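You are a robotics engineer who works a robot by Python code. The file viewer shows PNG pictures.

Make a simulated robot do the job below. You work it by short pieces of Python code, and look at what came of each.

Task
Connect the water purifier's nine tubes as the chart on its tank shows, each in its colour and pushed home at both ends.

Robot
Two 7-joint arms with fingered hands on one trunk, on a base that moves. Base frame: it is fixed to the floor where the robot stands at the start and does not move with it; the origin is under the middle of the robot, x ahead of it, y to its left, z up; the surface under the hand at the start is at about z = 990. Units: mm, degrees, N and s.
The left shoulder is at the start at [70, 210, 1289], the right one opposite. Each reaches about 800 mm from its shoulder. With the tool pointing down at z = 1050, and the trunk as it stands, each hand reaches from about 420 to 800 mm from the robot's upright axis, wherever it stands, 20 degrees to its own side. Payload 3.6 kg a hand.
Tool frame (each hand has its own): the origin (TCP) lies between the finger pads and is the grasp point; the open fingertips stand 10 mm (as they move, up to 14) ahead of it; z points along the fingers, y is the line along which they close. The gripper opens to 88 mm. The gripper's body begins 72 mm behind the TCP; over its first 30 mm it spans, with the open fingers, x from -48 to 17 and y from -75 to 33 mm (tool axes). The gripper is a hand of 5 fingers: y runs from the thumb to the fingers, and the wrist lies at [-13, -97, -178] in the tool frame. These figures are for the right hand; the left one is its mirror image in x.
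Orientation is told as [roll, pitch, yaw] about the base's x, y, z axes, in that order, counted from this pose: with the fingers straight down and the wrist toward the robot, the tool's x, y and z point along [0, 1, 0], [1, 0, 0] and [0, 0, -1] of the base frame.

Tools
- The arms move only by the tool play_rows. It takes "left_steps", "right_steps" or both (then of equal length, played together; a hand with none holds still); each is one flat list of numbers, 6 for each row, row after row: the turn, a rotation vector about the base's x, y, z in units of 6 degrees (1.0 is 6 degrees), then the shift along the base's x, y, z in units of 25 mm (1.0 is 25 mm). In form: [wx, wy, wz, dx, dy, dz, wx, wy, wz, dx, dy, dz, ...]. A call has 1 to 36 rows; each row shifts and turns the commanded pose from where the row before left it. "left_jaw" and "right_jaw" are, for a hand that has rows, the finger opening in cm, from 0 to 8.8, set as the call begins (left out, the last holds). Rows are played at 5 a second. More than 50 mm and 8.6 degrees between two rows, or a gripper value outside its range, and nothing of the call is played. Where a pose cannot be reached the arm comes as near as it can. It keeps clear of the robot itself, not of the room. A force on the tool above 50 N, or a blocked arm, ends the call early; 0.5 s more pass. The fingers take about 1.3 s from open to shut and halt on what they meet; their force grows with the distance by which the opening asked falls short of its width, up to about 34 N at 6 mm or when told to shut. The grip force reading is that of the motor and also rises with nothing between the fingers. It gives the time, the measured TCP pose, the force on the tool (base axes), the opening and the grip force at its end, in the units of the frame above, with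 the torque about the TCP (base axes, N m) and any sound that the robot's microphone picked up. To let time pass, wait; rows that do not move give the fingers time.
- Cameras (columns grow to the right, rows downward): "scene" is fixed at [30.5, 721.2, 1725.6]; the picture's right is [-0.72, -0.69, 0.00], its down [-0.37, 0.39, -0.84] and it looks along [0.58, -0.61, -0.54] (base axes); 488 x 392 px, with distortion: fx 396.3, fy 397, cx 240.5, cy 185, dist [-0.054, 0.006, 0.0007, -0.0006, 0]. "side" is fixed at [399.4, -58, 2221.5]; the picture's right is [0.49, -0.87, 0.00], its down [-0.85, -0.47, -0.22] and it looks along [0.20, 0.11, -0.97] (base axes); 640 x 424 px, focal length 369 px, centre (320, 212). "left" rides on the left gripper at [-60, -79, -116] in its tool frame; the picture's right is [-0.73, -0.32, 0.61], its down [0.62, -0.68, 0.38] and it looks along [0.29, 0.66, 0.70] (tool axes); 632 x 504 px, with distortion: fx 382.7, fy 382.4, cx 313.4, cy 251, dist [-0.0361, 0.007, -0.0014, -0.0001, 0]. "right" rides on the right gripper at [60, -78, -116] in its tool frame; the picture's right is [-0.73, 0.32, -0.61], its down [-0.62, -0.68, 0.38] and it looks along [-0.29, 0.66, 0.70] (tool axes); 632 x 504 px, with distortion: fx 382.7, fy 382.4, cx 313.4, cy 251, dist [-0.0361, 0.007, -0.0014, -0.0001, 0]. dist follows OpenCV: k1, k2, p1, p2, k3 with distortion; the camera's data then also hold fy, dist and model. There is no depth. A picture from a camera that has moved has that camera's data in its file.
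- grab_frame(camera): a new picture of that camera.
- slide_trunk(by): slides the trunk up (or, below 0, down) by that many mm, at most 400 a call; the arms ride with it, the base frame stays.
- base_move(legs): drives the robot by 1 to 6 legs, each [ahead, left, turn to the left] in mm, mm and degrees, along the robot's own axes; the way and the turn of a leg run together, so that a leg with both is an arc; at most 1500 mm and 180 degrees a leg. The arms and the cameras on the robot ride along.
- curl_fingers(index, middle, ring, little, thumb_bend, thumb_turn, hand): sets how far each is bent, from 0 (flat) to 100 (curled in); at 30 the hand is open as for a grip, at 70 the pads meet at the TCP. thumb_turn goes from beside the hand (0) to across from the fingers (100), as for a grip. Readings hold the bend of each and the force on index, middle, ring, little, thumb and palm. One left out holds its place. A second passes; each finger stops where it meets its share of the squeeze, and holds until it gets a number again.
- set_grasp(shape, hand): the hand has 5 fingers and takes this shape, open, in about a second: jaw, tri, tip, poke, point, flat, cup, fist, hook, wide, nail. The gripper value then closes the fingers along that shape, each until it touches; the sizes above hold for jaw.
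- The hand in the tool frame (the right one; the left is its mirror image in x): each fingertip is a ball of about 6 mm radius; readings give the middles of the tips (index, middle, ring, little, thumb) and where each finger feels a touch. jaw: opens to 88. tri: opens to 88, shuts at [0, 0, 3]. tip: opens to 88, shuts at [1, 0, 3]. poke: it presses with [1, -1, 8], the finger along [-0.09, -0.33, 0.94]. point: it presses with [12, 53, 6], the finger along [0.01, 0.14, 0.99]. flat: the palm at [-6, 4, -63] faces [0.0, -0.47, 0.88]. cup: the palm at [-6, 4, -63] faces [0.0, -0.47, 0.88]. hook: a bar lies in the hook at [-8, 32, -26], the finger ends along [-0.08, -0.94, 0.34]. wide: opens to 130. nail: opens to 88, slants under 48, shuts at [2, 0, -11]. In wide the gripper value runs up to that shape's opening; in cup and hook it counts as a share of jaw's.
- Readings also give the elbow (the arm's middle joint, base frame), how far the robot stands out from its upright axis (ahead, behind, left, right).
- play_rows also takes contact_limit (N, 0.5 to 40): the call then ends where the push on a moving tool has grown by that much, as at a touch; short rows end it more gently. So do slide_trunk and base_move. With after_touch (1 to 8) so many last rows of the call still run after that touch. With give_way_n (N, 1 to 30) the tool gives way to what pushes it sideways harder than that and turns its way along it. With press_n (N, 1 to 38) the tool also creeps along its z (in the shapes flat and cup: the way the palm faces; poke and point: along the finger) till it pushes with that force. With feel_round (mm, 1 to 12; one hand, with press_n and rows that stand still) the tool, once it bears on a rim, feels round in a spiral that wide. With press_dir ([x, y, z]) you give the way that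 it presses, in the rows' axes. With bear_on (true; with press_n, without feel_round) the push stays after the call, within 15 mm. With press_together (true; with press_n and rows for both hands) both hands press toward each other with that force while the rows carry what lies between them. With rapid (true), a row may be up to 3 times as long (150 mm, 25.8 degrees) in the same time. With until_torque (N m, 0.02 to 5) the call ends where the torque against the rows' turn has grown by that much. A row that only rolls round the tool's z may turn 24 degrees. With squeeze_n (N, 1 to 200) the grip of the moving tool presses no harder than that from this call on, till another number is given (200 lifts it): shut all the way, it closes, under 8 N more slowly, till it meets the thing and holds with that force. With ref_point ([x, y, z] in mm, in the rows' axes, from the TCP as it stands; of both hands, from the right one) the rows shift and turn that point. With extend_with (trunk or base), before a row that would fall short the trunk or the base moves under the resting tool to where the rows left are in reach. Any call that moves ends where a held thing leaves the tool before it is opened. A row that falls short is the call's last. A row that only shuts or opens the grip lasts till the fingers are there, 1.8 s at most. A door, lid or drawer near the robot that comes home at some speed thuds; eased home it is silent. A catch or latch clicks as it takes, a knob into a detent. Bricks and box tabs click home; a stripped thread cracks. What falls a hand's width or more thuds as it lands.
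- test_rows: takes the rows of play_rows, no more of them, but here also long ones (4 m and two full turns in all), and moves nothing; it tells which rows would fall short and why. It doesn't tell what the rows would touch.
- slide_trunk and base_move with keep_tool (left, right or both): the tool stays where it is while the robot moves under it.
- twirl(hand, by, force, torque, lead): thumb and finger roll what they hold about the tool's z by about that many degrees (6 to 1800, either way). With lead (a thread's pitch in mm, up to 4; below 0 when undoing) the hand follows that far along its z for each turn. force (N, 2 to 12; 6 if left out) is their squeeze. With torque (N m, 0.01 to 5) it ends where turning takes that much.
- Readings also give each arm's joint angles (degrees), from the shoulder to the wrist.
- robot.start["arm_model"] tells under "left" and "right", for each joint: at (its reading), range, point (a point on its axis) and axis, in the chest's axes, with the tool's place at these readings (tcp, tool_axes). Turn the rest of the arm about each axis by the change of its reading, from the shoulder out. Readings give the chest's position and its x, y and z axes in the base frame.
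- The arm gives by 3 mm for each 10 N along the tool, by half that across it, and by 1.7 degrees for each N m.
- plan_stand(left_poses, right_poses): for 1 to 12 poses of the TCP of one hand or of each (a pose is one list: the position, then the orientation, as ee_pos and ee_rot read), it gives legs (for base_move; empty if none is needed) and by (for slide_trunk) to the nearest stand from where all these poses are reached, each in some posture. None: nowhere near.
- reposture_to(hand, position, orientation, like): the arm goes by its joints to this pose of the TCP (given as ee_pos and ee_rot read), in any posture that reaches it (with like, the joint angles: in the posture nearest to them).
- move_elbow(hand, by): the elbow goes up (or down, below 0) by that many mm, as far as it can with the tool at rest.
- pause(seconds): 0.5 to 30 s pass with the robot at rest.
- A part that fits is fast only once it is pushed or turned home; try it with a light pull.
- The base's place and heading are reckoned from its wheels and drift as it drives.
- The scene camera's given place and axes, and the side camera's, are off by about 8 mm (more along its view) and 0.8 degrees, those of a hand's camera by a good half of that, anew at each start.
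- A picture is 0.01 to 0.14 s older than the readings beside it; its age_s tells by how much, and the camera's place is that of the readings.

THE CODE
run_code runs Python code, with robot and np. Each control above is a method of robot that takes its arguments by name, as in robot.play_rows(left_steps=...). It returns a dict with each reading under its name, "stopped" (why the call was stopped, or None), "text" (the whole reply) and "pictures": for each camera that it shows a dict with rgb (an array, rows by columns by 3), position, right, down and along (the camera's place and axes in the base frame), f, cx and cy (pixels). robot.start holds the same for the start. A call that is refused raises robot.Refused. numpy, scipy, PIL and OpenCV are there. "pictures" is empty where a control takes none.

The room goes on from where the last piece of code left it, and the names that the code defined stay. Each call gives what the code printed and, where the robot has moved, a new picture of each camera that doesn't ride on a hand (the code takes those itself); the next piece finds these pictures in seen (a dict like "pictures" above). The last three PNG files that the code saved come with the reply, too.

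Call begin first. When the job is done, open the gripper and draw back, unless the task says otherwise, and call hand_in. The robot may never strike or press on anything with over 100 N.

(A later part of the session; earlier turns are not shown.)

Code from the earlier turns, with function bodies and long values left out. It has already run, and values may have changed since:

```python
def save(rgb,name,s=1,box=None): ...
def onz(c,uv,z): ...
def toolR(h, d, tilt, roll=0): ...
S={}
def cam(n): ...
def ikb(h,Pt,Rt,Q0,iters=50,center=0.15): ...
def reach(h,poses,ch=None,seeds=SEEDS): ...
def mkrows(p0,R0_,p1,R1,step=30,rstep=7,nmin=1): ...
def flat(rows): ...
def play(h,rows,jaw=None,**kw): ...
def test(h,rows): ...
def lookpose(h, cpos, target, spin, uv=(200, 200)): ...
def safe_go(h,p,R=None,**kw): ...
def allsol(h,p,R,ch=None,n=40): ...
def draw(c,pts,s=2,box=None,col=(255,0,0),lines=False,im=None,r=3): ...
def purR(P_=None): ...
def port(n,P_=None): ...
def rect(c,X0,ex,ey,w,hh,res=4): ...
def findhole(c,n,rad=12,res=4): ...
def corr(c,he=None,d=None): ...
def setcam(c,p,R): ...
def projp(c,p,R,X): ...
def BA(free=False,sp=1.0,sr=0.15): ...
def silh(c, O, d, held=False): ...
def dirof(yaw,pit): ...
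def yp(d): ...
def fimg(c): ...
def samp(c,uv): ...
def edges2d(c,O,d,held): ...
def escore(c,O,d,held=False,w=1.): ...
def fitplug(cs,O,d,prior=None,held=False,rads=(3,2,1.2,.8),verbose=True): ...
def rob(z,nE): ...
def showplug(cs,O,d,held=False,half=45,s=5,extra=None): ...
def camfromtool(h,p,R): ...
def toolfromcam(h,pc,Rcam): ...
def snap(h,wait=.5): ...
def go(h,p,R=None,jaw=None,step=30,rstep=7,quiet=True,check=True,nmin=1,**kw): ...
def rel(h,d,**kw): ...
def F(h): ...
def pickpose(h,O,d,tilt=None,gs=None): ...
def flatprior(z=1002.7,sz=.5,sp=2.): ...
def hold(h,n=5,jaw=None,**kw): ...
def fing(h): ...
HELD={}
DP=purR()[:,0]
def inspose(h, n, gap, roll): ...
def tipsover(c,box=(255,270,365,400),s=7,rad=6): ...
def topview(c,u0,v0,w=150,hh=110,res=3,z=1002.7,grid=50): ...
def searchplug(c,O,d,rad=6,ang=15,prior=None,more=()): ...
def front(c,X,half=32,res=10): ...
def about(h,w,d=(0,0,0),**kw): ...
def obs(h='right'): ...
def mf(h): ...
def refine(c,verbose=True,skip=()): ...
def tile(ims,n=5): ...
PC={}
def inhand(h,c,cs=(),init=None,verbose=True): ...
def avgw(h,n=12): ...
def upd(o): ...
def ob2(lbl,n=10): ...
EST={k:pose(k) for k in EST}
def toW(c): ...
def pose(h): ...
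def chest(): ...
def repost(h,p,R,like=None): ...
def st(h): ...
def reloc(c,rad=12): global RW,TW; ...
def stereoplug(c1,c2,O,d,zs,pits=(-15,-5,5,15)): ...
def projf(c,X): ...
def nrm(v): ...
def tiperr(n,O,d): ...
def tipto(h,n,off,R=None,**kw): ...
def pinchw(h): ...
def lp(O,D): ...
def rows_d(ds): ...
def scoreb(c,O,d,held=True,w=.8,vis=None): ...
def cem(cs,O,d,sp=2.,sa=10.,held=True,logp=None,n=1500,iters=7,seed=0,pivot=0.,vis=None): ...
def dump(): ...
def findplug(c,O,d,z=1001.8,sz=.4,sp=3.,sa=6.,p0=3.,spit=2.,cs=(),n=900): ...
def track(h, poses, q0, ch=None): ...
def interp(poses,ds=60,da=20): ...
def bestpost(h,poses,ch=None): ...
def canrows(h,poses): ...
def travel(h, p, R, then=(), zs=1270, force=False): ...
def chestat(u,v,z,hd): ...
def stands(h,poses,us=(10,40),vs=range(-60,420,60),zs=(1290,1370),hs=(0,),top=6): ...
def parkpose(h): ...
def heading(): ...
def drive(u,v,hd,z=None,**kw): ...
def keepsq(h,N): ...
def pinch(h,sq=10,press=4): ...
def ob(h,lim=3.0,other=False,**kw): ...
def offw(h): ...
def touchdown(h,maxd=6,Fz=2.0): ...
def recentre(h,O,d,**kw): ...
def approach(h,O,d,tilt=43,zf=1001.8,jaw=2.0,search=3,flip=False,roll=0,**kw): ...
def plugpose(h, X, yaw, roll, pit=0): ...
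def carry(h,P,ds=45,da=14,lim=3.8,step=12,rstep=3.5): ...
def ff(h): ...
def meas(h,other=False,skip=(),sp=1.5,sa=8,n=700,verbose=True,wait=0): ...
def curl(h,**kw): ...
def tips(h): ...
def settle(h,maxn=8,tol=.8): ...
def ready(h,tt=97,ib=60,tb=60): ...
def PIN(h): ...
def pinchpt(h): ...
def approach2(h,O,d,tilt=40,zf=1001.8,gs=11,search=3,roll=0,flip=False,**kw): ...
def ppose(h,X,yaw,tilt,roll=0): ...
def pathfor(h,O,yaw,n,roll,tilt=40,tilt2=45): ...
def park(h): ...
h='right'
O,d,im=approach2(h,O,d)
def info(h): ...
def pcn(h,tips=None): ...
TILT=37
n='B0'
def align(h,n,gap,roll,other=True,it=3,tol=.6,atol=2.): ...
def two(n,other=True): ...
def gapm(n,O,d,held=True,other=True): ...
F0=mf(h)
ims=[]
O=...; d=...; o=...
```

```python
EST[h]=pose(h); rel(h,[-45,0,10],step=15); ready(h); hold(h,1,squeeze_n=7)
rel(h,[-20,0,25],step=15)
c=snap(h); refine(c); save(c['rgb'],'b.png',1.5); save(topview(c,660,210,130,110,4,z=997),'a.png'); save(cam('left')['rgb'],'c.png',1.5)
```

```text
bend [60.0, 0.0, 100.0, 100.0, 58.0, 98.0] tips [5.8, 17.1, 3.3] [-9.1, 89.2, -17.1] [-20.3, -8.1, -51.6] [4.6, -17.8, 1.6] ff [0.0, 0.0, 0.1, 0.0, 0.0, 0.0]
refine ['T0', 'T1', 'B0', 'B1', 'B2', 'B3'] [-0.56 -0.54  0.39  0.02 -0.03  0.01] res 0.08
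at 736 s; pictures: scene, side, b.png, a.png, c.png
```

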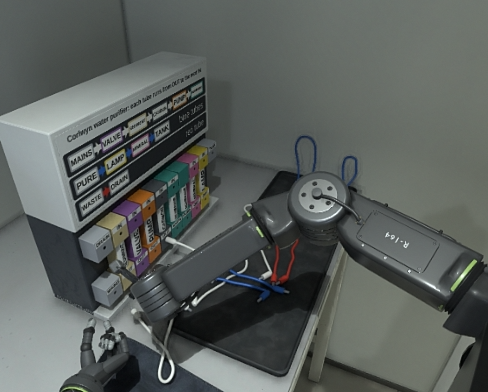

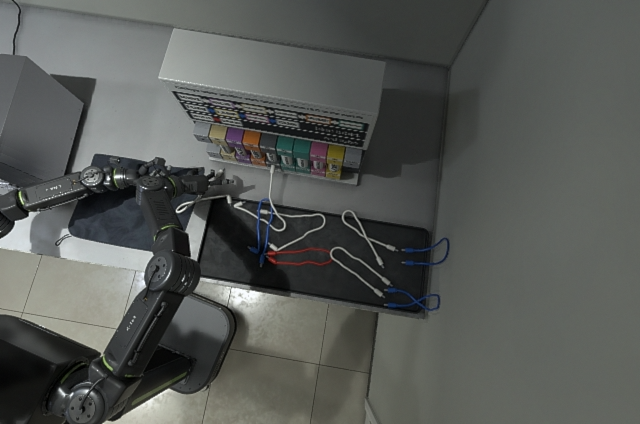

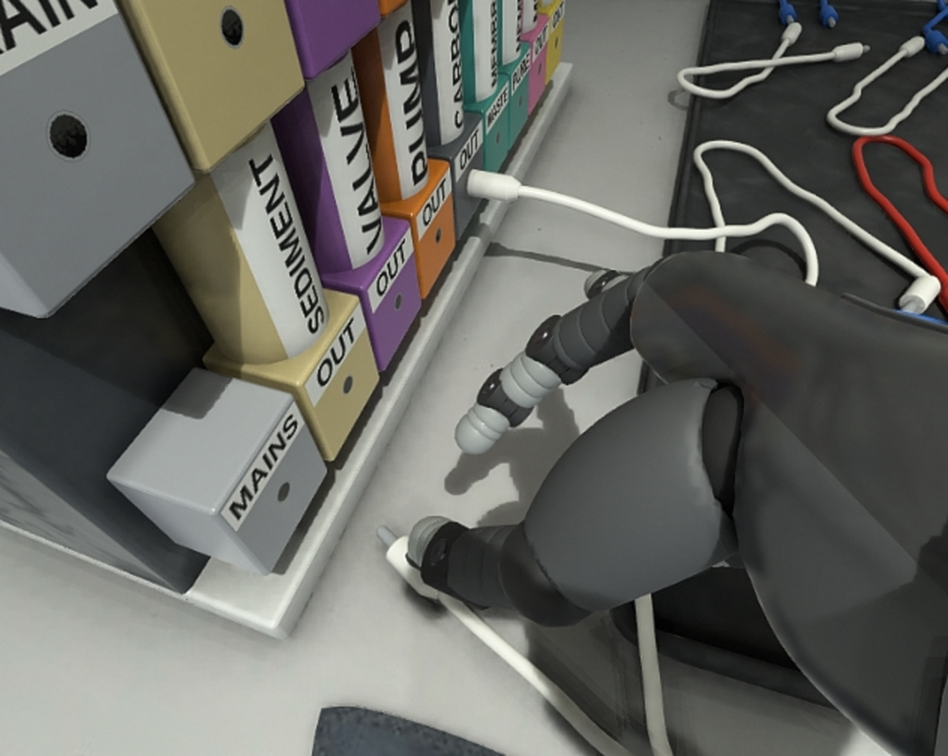

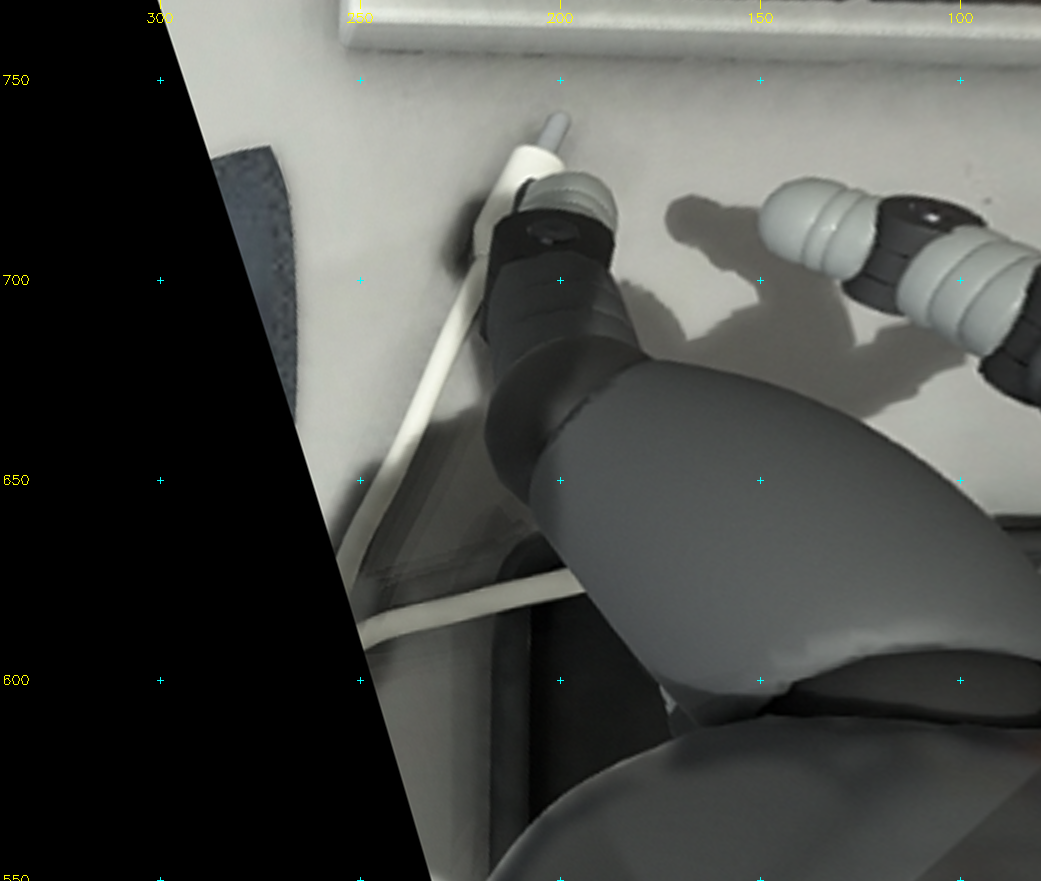

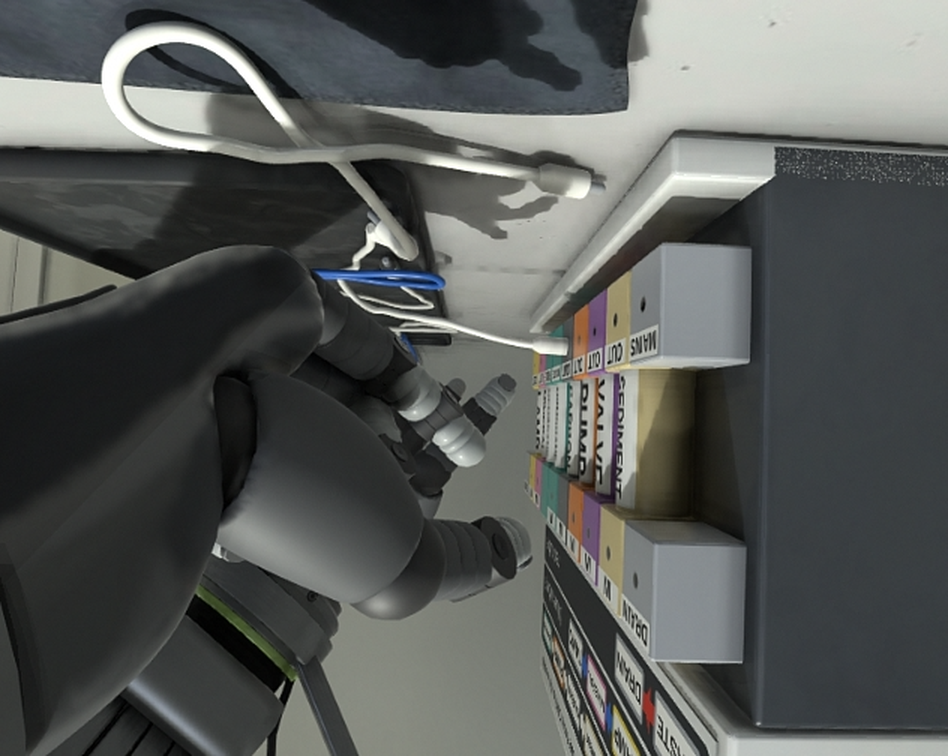

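```python
def chk(h,o=None):
    if (o and o.get('stopped') and 'left the tool' in o['stopped']) or S[h+'_finger forces'][4]<.6: raise RuntimeError('lost')
def grab3(h,lift=20,other=False,sq=14):
    global TILT
    rel(h,[0,0,.6]); hold(h,1,squeeze_n=7)
    curl(h,index=70,thumb_bend=70)
    if min(S[h+'_finger forces'][0],S[h+'_finger forces'][4])<1: curl(h,index=70,thumb_bend=70)
    info(h); HELD.pop(h,None); TILT=37
    rel(h,[0,0,lift],step=6); chk(h); O,d,cs=ob(h,6,other=other)
    for k in range(8):
        chk(h,curl(h,middle=70))
        if S[h+'_finger forces'][1]>.5 or S[h+'_bend'][1]>67: break
    info(h); chk(h,curl(h,middle=72,thumb_turn=100))
    hold(h,1,squeeze_n=sq); chk(h,curl(h,index=72,middle=72,thumb_bend=72)); hold(h,2); info(h)
    return ob(h,6,other=other)
cl=snap('left',0); refine(cl)
O,d,sb=findplug(c,[730,206,997.3],dirof(-25,3),z=997.3,sz=1,sp=3,cs=[cl]); save(showplug([c,cl],O,d),'a.png')
P=[ppose(h,O-13*d+[-20,0,30],yp(d)[0],40),ppose(h,O-13*d,yp(d)[0],40)]; print(canrows(h,P))
```

```text
refine ['T0', 'B0'] [-0.43  0.08 -0.01  0.   -0.   -0.01] res 0.03
  plug [729.77 206.08 997.56] [-23.4   0.2] score 1.33
(False, 'right hand would fall short: row 3, 4 (row 3: the arm would meet the other arm; short by 26.0 mm and 8.0 degrees; the last pose is in reach with the trunk moved by -100.0 mm; with extend_with the robot looks for a place from which the rows are in reach)')
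at 736 s; pictures: scene, side, a.png
```

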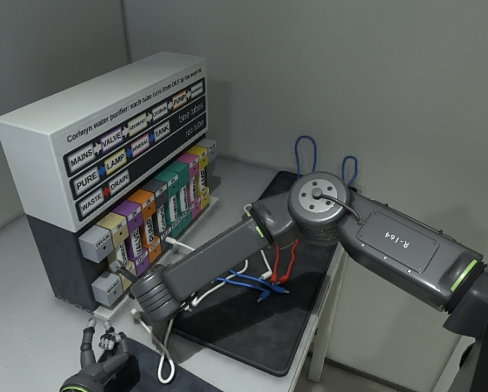

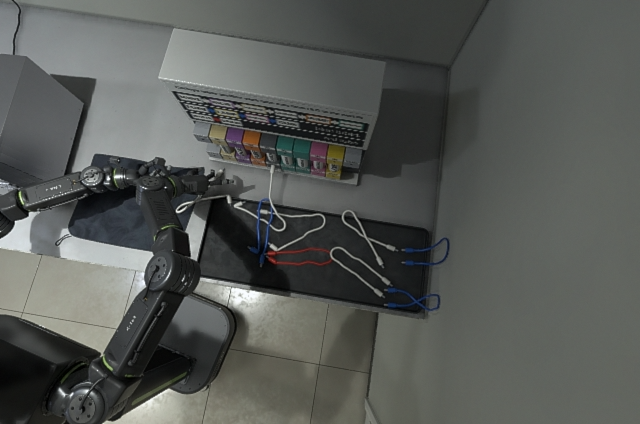

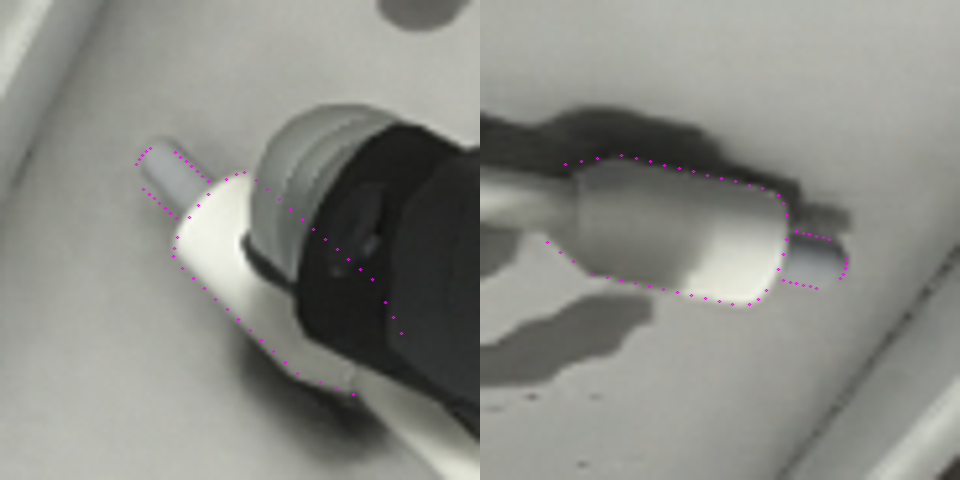

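```python
OBS0=EST['left']
rel('left',[-20,90,20],step=30)
P=[ppose(h,O-13*d+[-20,0,30],yp(d)[0],40),ppose(h,O-13*d,yp(d)[0],40)]; print(canrows(h,P))
O,d,im=approach2(h,O,d,zf=997.3,gs=13,search=1.5,sz=.7); save(im,'a.png'); st(h)
```

```text
(False, 'right hand would fall short: row 4 (row 4: the arm is stretched; short by 23.0 mm and 0.0 degrees; the last pose is in reach with the trunk moved by -100.0 mm; with extend_with the robot looks for a place from which the rows are in reach)')
  plug [730.35 206.41 996.94] [-25.4   2.7] score 1.62
Traceback (most recent call last):
  File "code124", line 4, in <module>
    O,d,im=approach2(h,O,d,zf=997.3,gs=13,search=1.5,sz=.7); save(im,'a.png'); st(h)
           ~~~~~~~~~^^^^^^^^^^^^^^^^^^^^^^^^^^^^^^^^^^^^^^^
  File "code108", line 17, in approach2
    go(h,p+[0,0,16],R,step=12)
    ~~^^^^^^^^^^^^^^^^^^^^^^^^
  File "code22", line 23, in go
    if 'every row is in reach' not in t['text']: raise RuntimeError('NOT REACHABLE '+t['text'].split('\n')[0])
                                                 ^^^^^^^^^^^^^^^^^^^^^^^^^^^^^^^^^^^^^^^^^^^^^^^^^^^^^^^^^^^^^
RuntimeError: NOT REACHABLE right hand would fall short: row 1 (row 1: the arm is stretched; short by 16.0 mm and 1.0 degrees; the last pose is in reach with the trunk moved by -100.0 mm; with extend_with the robot looks for a place from which the rows are in reach)
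at 740 s; pictures: scene, side
```

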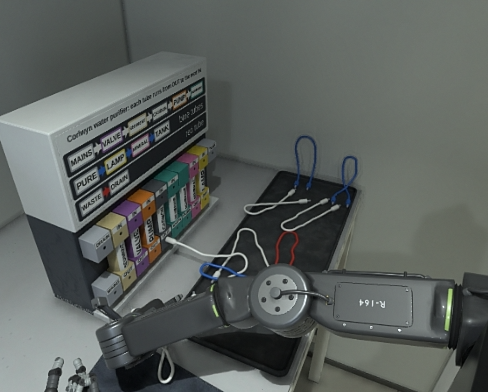

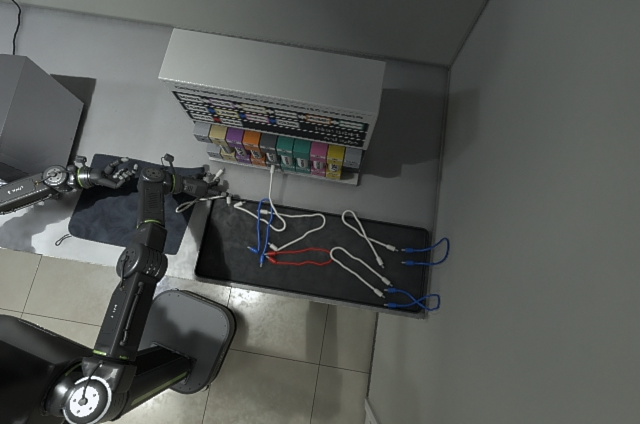

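```python
def trunk(z):
    upd(robot.slide_trunk(by=float(z-chest()[0][2]),keep_tool='both'))
    for k in EST: EST[k]=pose(k)
    print('chest',chest()[0])
trunk(1240); st(h)
P=[ppose(h,O-13*d+[-20,0,30],yp(d)[0],40),ppose(h,O-13*d,yp(d)[0],40)]; print(canrows(h,P))
O,d,im=approach2(h,O,d,zf=997.3,gs=13,search=1.5,sz=.7); save(im,'a.png'); st(h)
```

```text
chest [  35.87  470.12 1236.5 ]
right p [ 684.55  220.03 1025.2 ] q [ 101.   -9. -141.   50.  -94.   81.   -6.] elb [ 369.  252. 1270.] F [-0.02  0.54  0.1 ] open 19.7 grip 0.0
(True, 'every row is in reach')
  plug [724.55 204.34 997.72] [-14.8   3. ] score 0.37
Traceback (most recent call last):
  File "code125", line 7, in <module>
    O,d,im=approach2(h,O,d,zf=997.3,gs=13,search=1.5,sz=.7); save(im,'a.png'); st(h)
           ~~~~~~~~~^^^^^^^^^^^^^^^^^^^^^^^^^^^^^^^^^^^^^^^
  File "code108", line 15, in approach2
    if sb<1.3: save(a1,'a.png'); raise RuntimeError('poor fit')
                                 ^^^^^^^^^^^^^^^^^^^^^^^^^^^^^^
RuntimeError: poor fit
at 744 s; hardest press of base, trunk or arm so far: 42 N; pictures: scene, side, a.png
```

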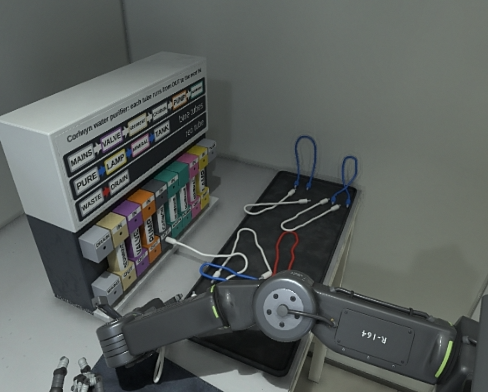

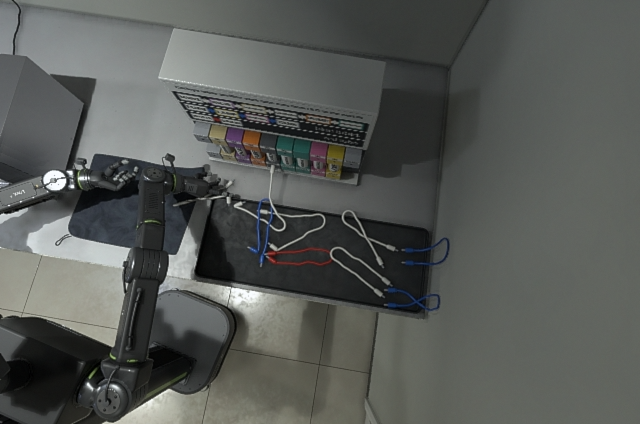

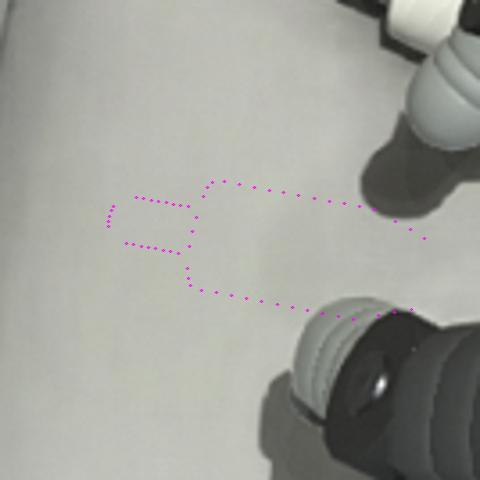

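```python
st('left'); print(S['text'][-700:])
sd=cam('side'); sd0=robot.start['pictures']['side']['rgb']
save(np.hstack([np.asarray(sd0)[20:300,0:240],sd['rgb'][20:300,0:240]]),'a.png',3)
w,Q,ps=reach('left',[pose('left')],seeds=[S['left_joint angles']]); print(np.round(ps[0]))
```

```text
left p [ 654.34  428.94 1154.  ] q [ 77.  55. -85. 100. -26.  16. -34.] elb [ 399.  847. 1194.] F [-0.24  0.51 -0.1 ] open 19.2 grip 0.0
ght_shape: fingers
right_bend: [60.0, 0.0, 100.0, 100.0, 59.0, 98.0]
right_finger forces: [0.0, 0.0, 0.0, 0.0, 0.0, 0.0]
right_fingertips: [[5.8, 17.1, 3.3], [-9.5, 88.4, -17.2], [-20.3, -8.1, -51.6], [-30.0, -7.8, -56.3], [4.6, -17.8, 1.6]]
right_joint angles: [98.0, -10.8, -141.5, 43.6, -94.4, 80.6, -9.3]
right_elbow: [262.6, 359.7, 1254.3]
the left forearm leant on something, up to 40 N
trunk travel left (down, up): [-772.0, 168.0]
robot x, y, heading: [-120.0, 449.2, 7.3]
stands out: [710.0, 267.0, 508.0, 276.0]
chest position: [-124.7, 443.5, 1236.6]
chest axes: [[0.9917, 0.1284, 0.004], [-0.1284, 0.9917, 0.0028], [-0.0037, -0.0033, 1.0]]
hardest press of base, trunk or arm so far: 42 N
[[ 133.  594. 1238.]
 [ 148.  660. 1238.]
 [ 215.  722. 1226.]
 [ 392.  843. 1195.]
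 [ 466.  780. 1184.]
 [ 571.  613. 1171.]
 [ 586.  561. 1162.]]
at 744 s; hardest press of base, trunk or arm so far: 42 N; pictures: a.png
```

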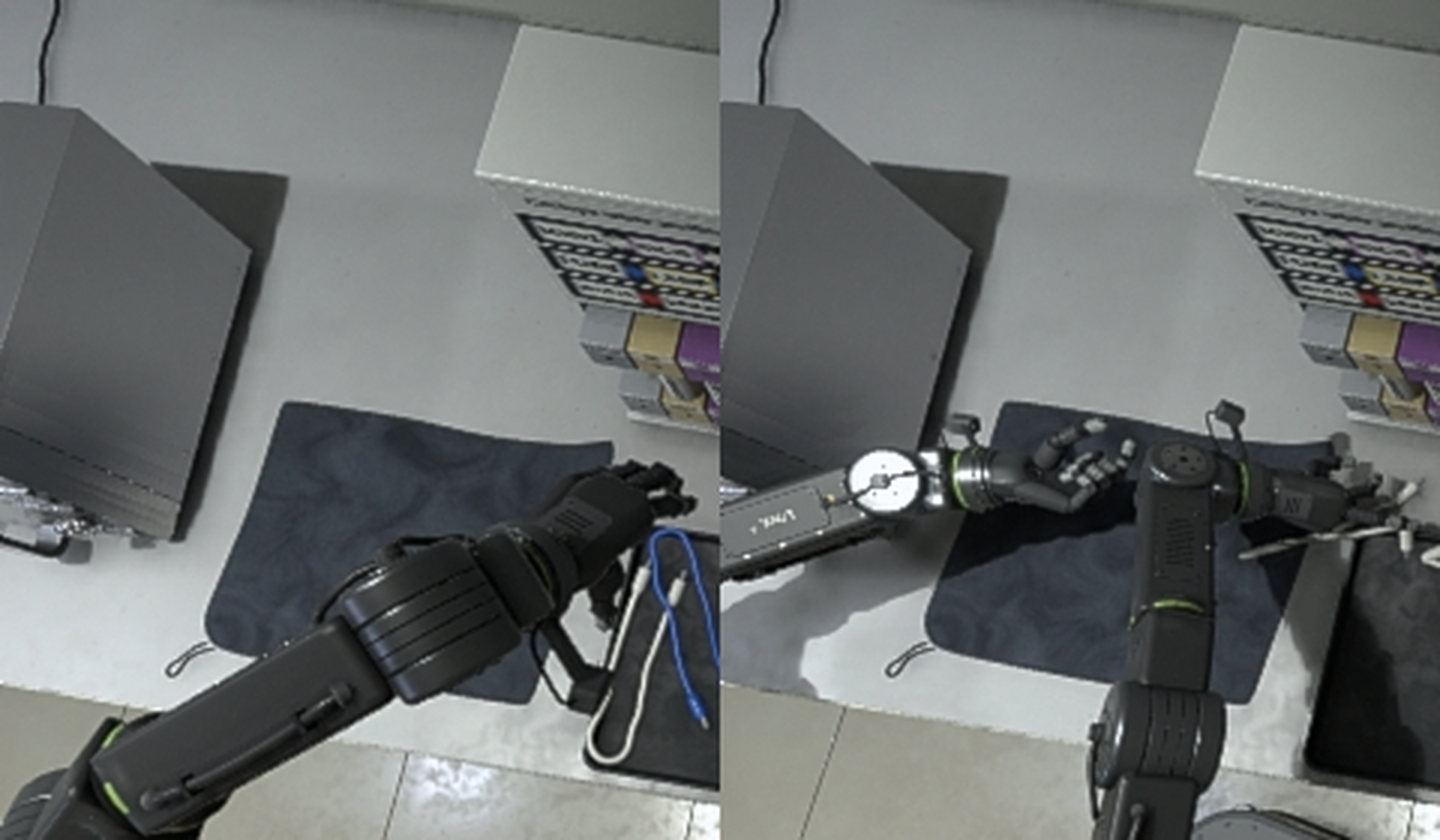

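```python
EST['left']=pose('left')
o=rel('left',[-50,-30,20],step=15); print([l for l in o['text'].split('\n') if 'lean' in l or 'press' in l]); st('left')
o=rel('left',[-70,0,100],step=25); print([l for l in o['text'].split('\n') if 'lean' in l or 'press' in l]); st('left'); print(chest()[0])
sd=cam('side'); save(np.hstack([np.asarray(sd0)[20:300,0:240],sd['rgb'][20:300,0:240]]),'a.png',3)
c=snap(h); save(c['rgb'],'b.png',1.5)
```

```text
Traceback (most recent call last):
  File "code127", line 2, in <module>
    o=rel('left',[-50,-30,20],step=15); print([l for l in o['text'].split('\n') if 'lean' in l or 'press' in l]); st('left')
  File "code22", line 30, in rel
    def rel(h,d,**kw): return go(h,EST[h][0]+np.array(d,float),EST[h][1],**kw)
                              ~~^^^^^^^^^^^^^^^^^^^^^^^^^^^^^^^^^^^^^^^^^^^^^^
  File "code22", line 23, in go
    if 'every row is in reach' not in t['text']: raise RuntimeError('NOT REACHABLE '+t['text'].split('\n')[0])
                                                 ^^^^^^^^^^^^^^^^^^^^^^^^^^^^^^^^^^^^^^^^^^^^^^^^^^^^^^^^^^^^^
RuntimeError: NOT REACHABLE left hand would fall short: row 2 (row 2: the arm would meet the other arm; short by 31.0 mm and 0.0 degrees; the last pose is in reach with the trunk moved by -50.0 mm; with extend_with the robot looks for a place from which the rows are in reach)
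at 744 s; hardest press of base, trunk or arm so far: 42 N; pictures: scene, side
```

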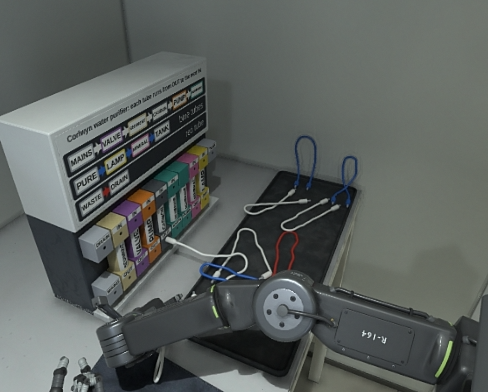

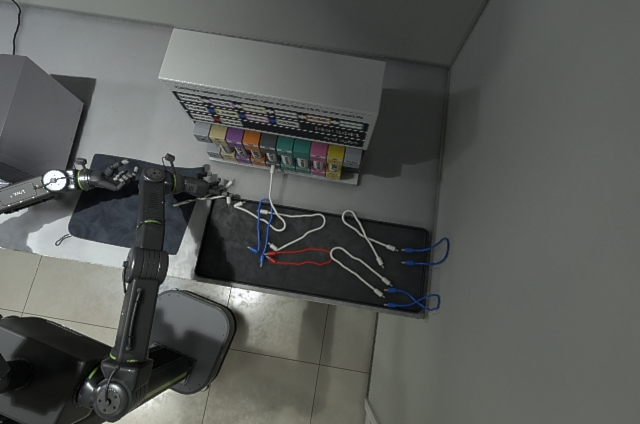

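```python
def lean(o): 
    t=[l for l in o['text'].split('\n') if 'lean' in l]
    if t: print(t)
o=upd(robot.slide_trunk(by=104,keep_tool='left')); lean(o)
for k in EST: EST[k]=pose(k)
st('left'); print(chest()[0]); o=hold('left',3); lean(o)
_upd0=upd
def upd(o):
    if 'text' in o and 'leant' in o['text']: print('!!!',[l for l in o['text'].split('\n') if 'leant' in l])
    return _upd0(o)
sd=cam('side'); save(np.hstack([np.asarray(sd0)[20:300,0:240],sd['rgb'][20:300,0:240]]),'a.png',3)
c=snap(h); save(c['rgb'],'b.png',1.5)
```

```text
['the left forearm leant on something, up to 39 N']
left p [ 662.23  431.6  1152.  ] q [ 57.  50. -74.  93. -24.  19. -51.] elb [ 385.  833. 1223.] F [-0.15 -0.69  0.1 ] open 19.2 grip 0.1
[  44.75  471.14 1337.8 ]
at 747 s; hardest press of base, trunk or arm so far: 42 N; pictures: scene, side, a.png, b.png
```

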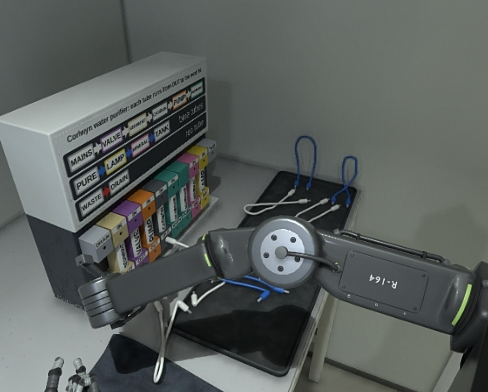

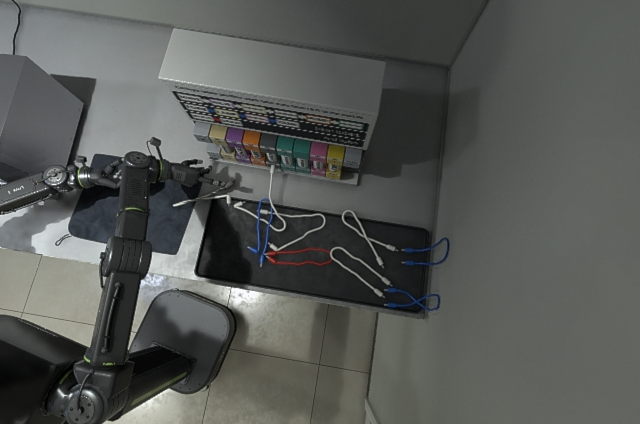

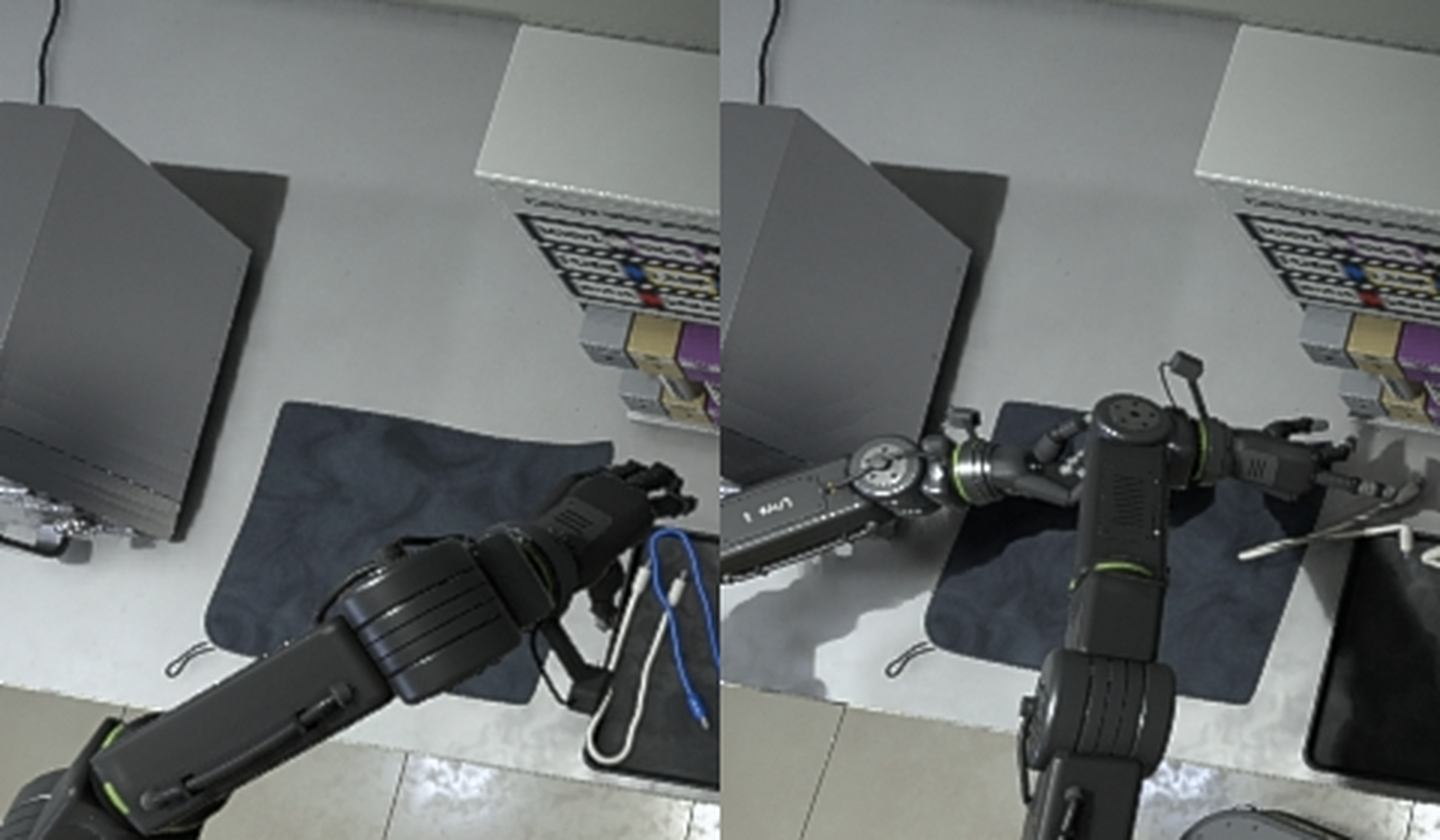

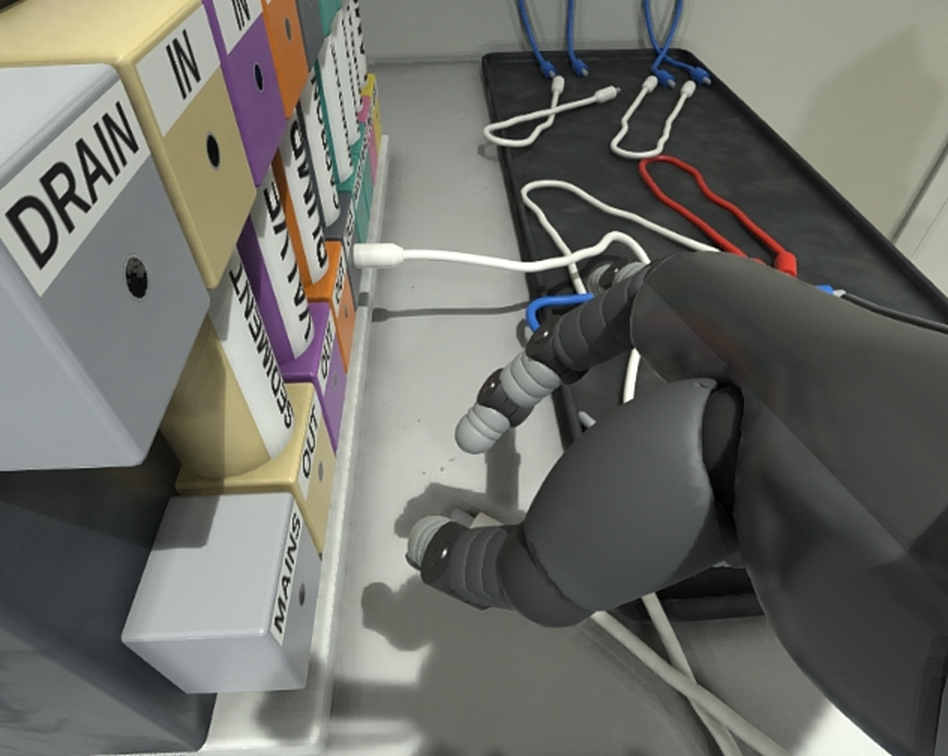

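```python
print([np.round(onz(sd,uv,992)) for uv in ([83,103],[60,199])])
b=onz(sd,[83,103],992); 
for z in (1200,1250,1300): print(z,np.round(onz(sd,[26,56],z)))
print(canrows(h,[(EST[h][0]+[-30,-60,0],EST[h][1])]))
about(h,[0,0,25],[-30,-40,0],step=20)
print(canrows('left',[(EST['left'][0]+[-100,-10,60],EST['left'][1])]))
rel('left',[-100,-10,60],step=20); st('left')
rel('left',[-60,0,110],step=30); st('left')
c=snap(h); refine(c); save(c['rgb'],'b.png',1.5); save(topview(c,640,200,130,110,4,z=997),'a.png')
```

```text
[array([904., 777., 992.]), array([540., 746., 992.])]
1200 [ 940.  839. 1200.]
1250 [ 911.  789. 1250.]
1300 [ 883.  738. 1300.]
(True, 'every row is in reach')
!!! ['the left forearm leant on something, up to 7 N']
(True, 'every row is in reach')
left p [ 562.95  423.13 1213.  ] q [ 72.  61. -91. 122. -26.  -1. -40.] elb [ 369.  878. 1286.] F [ 0.19 -0.07 -0.1 ] open 19.2 grip 0.1
left p [ 499.61  421.59 1322.5 ] q [ 116.   64. -118.  139.   -6.  -11.  -39.] elb [ 359.  890. 1394.] F [1.12 0.44 1.3 ] open 19.2 grip 0.1
refine ['T1', 'T2', 'T3', 'B0', 'B1', 'B2', 'B3', 'B5'] [-0.13 -0.81  0.83  0.01  0.01  0.01] res 0.08
at 754 s; hardest press of base, trunk or arm so far: 42 N; pictures: scene, side, b.png, a.png
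```

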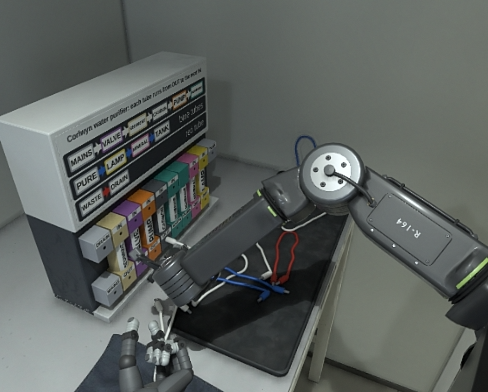

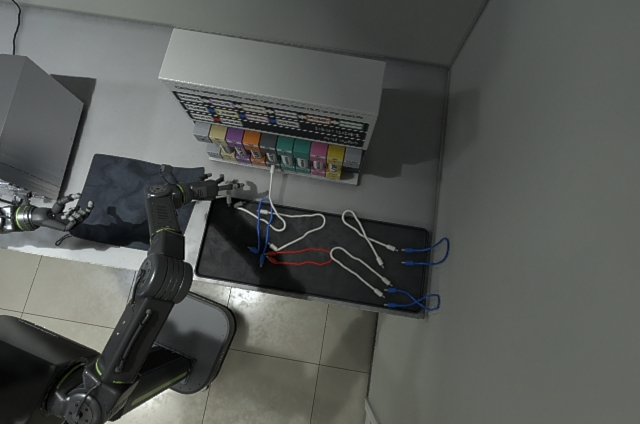

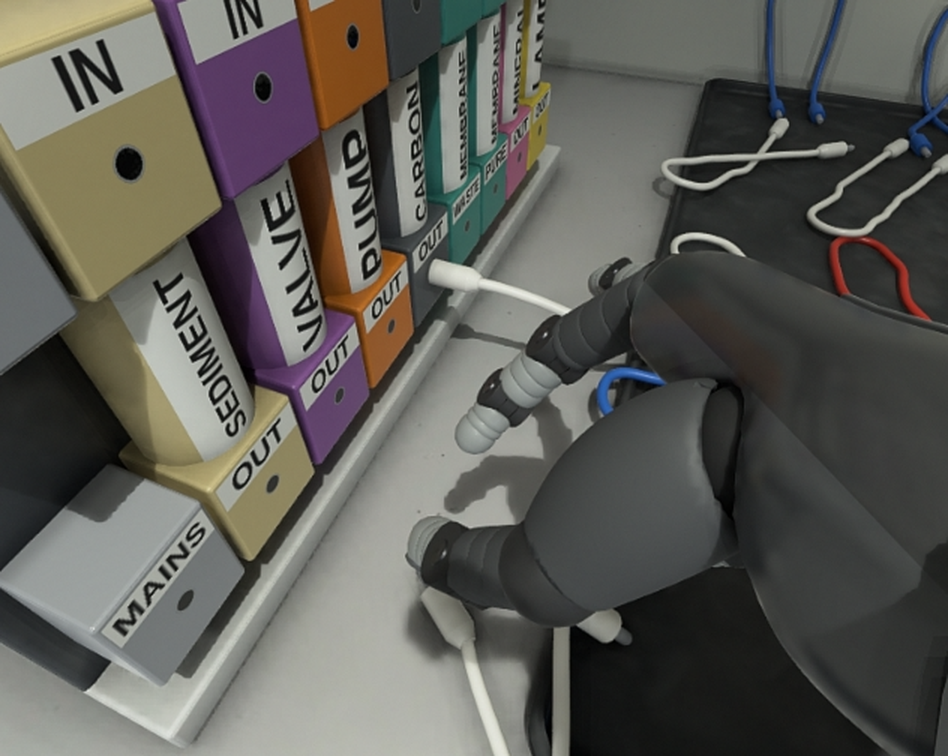

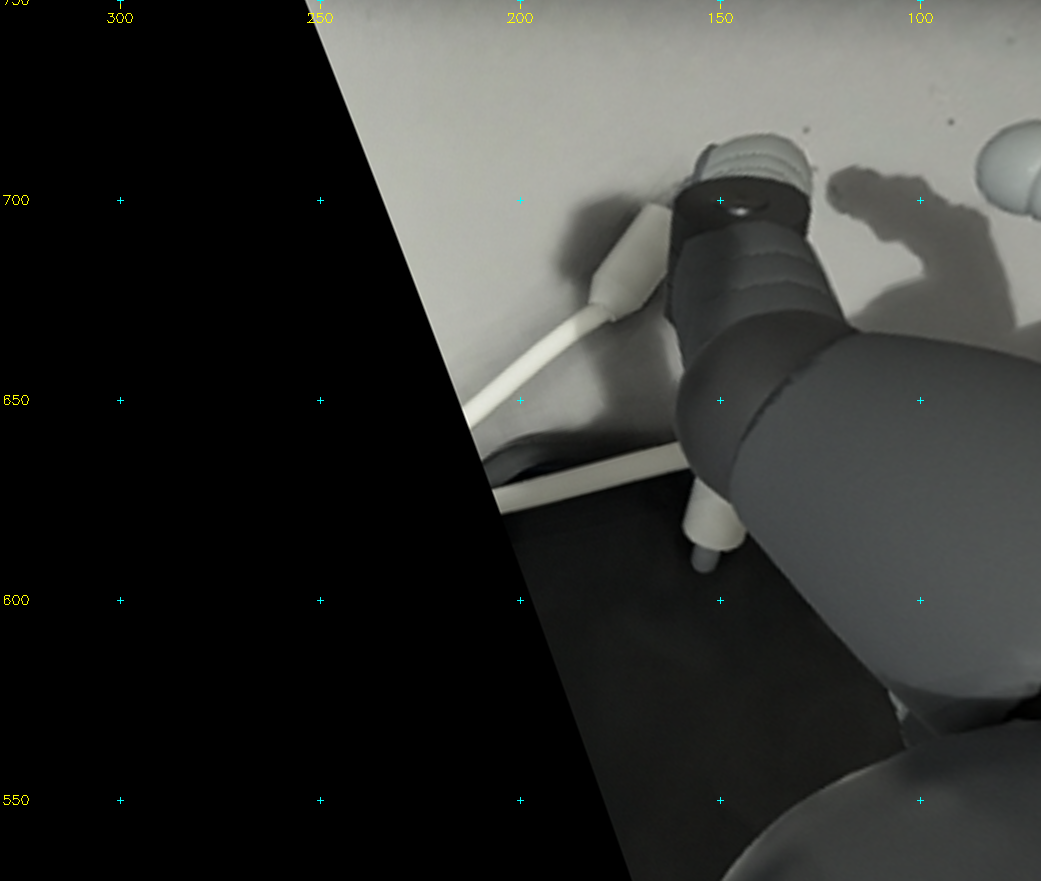

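```python
go(h,*ppose(h,[655,185,1045],-10,40),step=20)
c=snap(h); refine(c); O,d,sb=findplug(c,[694,160,997.3],dirof(-35,0),z=997.3,sz=1,sp=4,spit=6); save(showplug([c],O,d),'a.png'); save(c['rgb'],'b.png',1.5)
for yw in (-35,-28,-20,-12):
  for tl in (40,33):
    P=[ppose(h,O-13*d+[-20,0,30],yw,tl),ppose(h,O-13*d,yw,tl)]; print(yw,tl,canrows(h,P)[1][:110])
```

```text
refine ['B1', 'B2', 'B3', 'B5'] [-0.08 -0.59  0.91  0.   -0.01 -0.02] res 0.03
  plug [694.93 162.35 997.37] [-35.4   5.5] score 1.47
-35 40 right hand would fall short: row 4 (row 4: joint 3, 6 at its end (1 is at the shoulder); short by 15.0 mm and 
-35 33 right hand would fall short: row 5 (row 5: joint 3, 6 at its end (1 is at the shoulder); short by 25.0 mm and 
-28 40 every row is in reach
-28 33 right hand would fall short: row 4 (row 4: the arm is stretched; short by 3.0 mm and 0.0 degrees; the last pos
-20 40 every row is in reach
-20 33 every row is in reach
-12 40 every row is in reach
-12 33 every row is in reach
at 756 s; hardest press of base, trunk or arm so far: 42 N; pictures: scene, side, a.png, b.png
```

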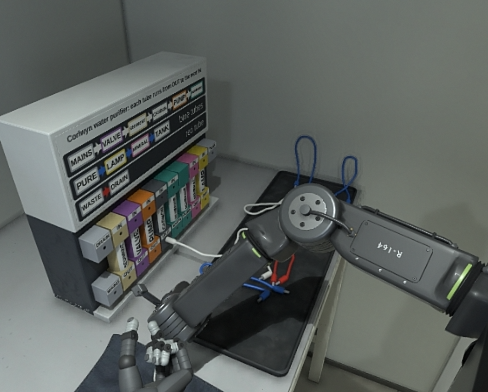

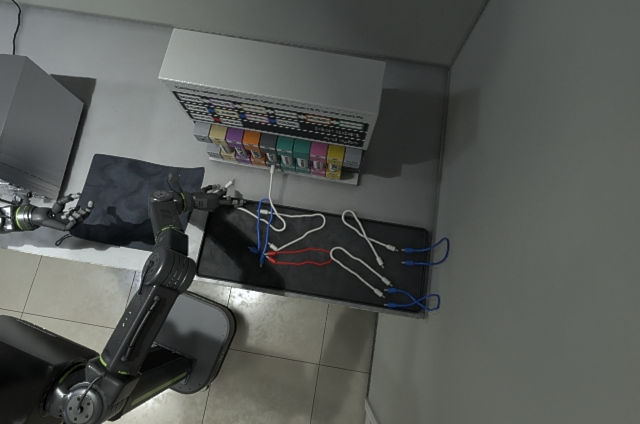

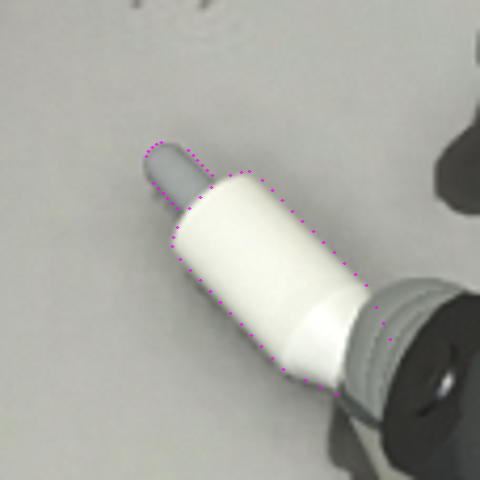

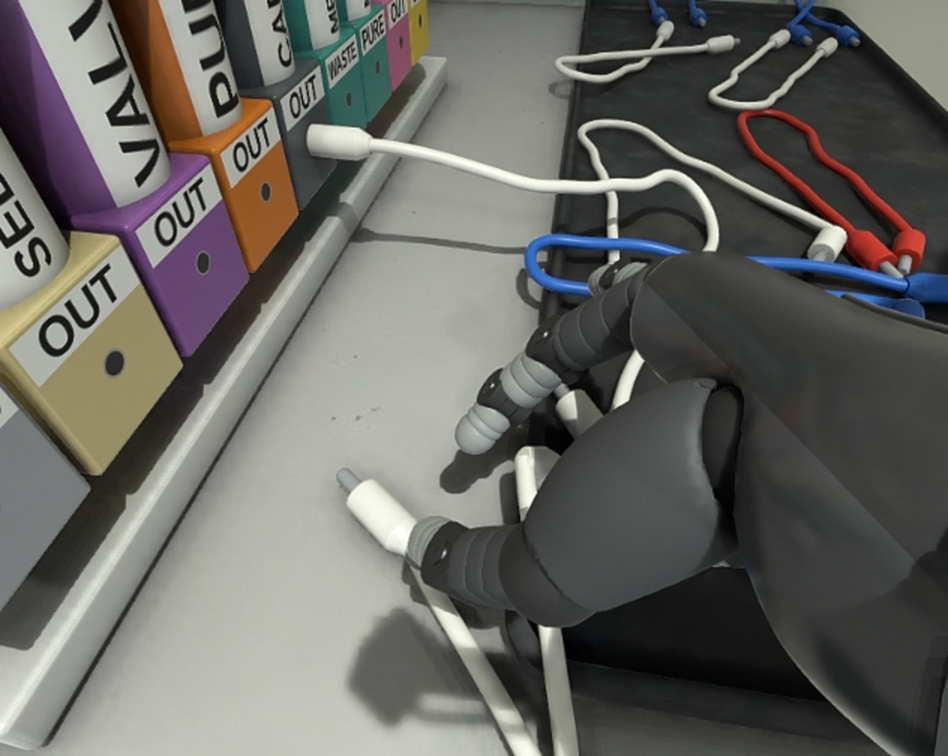

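```python
MODE={}
def PIN(h): return np.array([4.0*(1 if h=='right' else -1),-1.,2.8]) if S[h+'_shape']=='fingers' else np.array([0,0,2.8])
def approach2(h,O,d,tilt=40,zf=1001.8,gs=11,search=3,roll=0,flip=False,dyaw=0,first=True,**kw):
    def pp(O,d):
        dd=dirof(yp(d)[0]+dyaw,0)*(-1 if flip else 1); R=toolR(h,dd,tilt,roll); X=O-gs*d; return X-R@PIN(h),R,dd
    def fp(c,O,d,sp,sa,n):
        O1,d1,sb=findplug(c,O,d,zf,sp=sp,sa=sa,n=n,**kw)
        if sb<1.3:
            O2,d2,sb2=findplug(c,O,d,zf,sp=sp*2+2,sa=10,n=1500,**kw)
            if sb2>sb: O1,d1,sb=O2,d2,sb2
        if sb<1.1: save(showplug([c],O1,d1),'a.png'); save(c['rgb'],'b.png',1.5); raise RuntimeError('poor fit')
        return O1,d1
    p,R,dd=pp(O,d); a=[]
    if first:
        go(h,p+[0,0,24]-dd*22,R,step=20)
        c=snap(h); O,d=fp(c,O,d,search,6,900); a.append(showplug([c],O,d))
    p,R,dd=pp(O,d)
    go(h,p+[0,0,16],R,step=12)
    go(h,p+[0,0,7],R,step=4,contact_limit=3)
    c=snap(h); O,d=fp(c,O,d,1.0,1.5,500)
    p,R,dd=pp(O,d)
    go(h,p+[0,0,1.5],R,step=1.5,contact_limit=3)
    touchdown(h)
    c=snap(h,0); O,d=fp(c,O,d,1.0,2,500); e=O-gs*d-pinchpt(h); e[2]=0
    if np.linalg.norm(e)>.8: rel(h,e,step=1.5)
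    return O,d,np.hstack(a+[showplug([c],O,d)])
upd(robot.set_grasp(shape='tip',hand=h)); hold(h,5,jaw=2.2,squeeze_n=20)
for yw in (-28,-24,-20):
    P=[ppose(h,O-16*d+[-20,0,30],yw,29),ppose(h,O-16*d,yw,29)]; ok,t=canrows(h,P); print(yw,t[:110])
    if ok: break
O,d,im=approach2(h,O,d,tilt=29,zf=997.5,gs=16,search=1.5,sz=1,spit=5,p0=0,dyaw=yw+35.4+2); save(im,'a.png'); st(h); save(cam(h)['rgb'],'b.png',1.5)
```

```text
-28 right hand would fall short: row 4 (row 4: joint 6 at its end (1 is at the shoulder); short by 11.0 mm and 0.0
-24 every row is in reach
  plug [696.46 164.11 997.71] [-34.    6.4] score 1.91
STOPPED: stopped in row 3 (right hand): the force on the tool changed by as much as was asked; the 
go right err [-1.19  0.02  6.64] rot [ 0.26  0.12 -0.06] q [  82.   -2. -125.   36. -111.   79.  -21.]
  plug [693.92 160.89 997.8 ] [-36.1   3.8] score 0.86
  plug [688.28 152.97 997.35] [-33.8   3.3] score 1.89
STOPPED: stopped in row 8 (right hand): the force on the tool changed by as much as was asked; the 
go right err [3.55 6.41 6.83] rot [ 0.35  0.08 -0.42] q [  82.   -1. -125.   38. -112.   78.  -20.]
  touch 0.1 [0.0, 0.0, 1.0, 0.0, 0.0, 0.0] [None, None, [-27.8, 20.5, -24.0], None, None] z 998.3
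  plug [690.8  154.95 994.24] [-34.9  -4.3] score 1.52
right p [ 676.37  162.14 1002.  ] q [  79.   -0. -121.   36. -117.   78.  -21.] elb [ 360.  214. 1273.] F [-0.31  0.32 -0.4 ] open 23.6 grip 0.0
at 777 s; hardest press of base, trunk or arm so far: 42 N; pictures: scene, side, a.png, b.png
```

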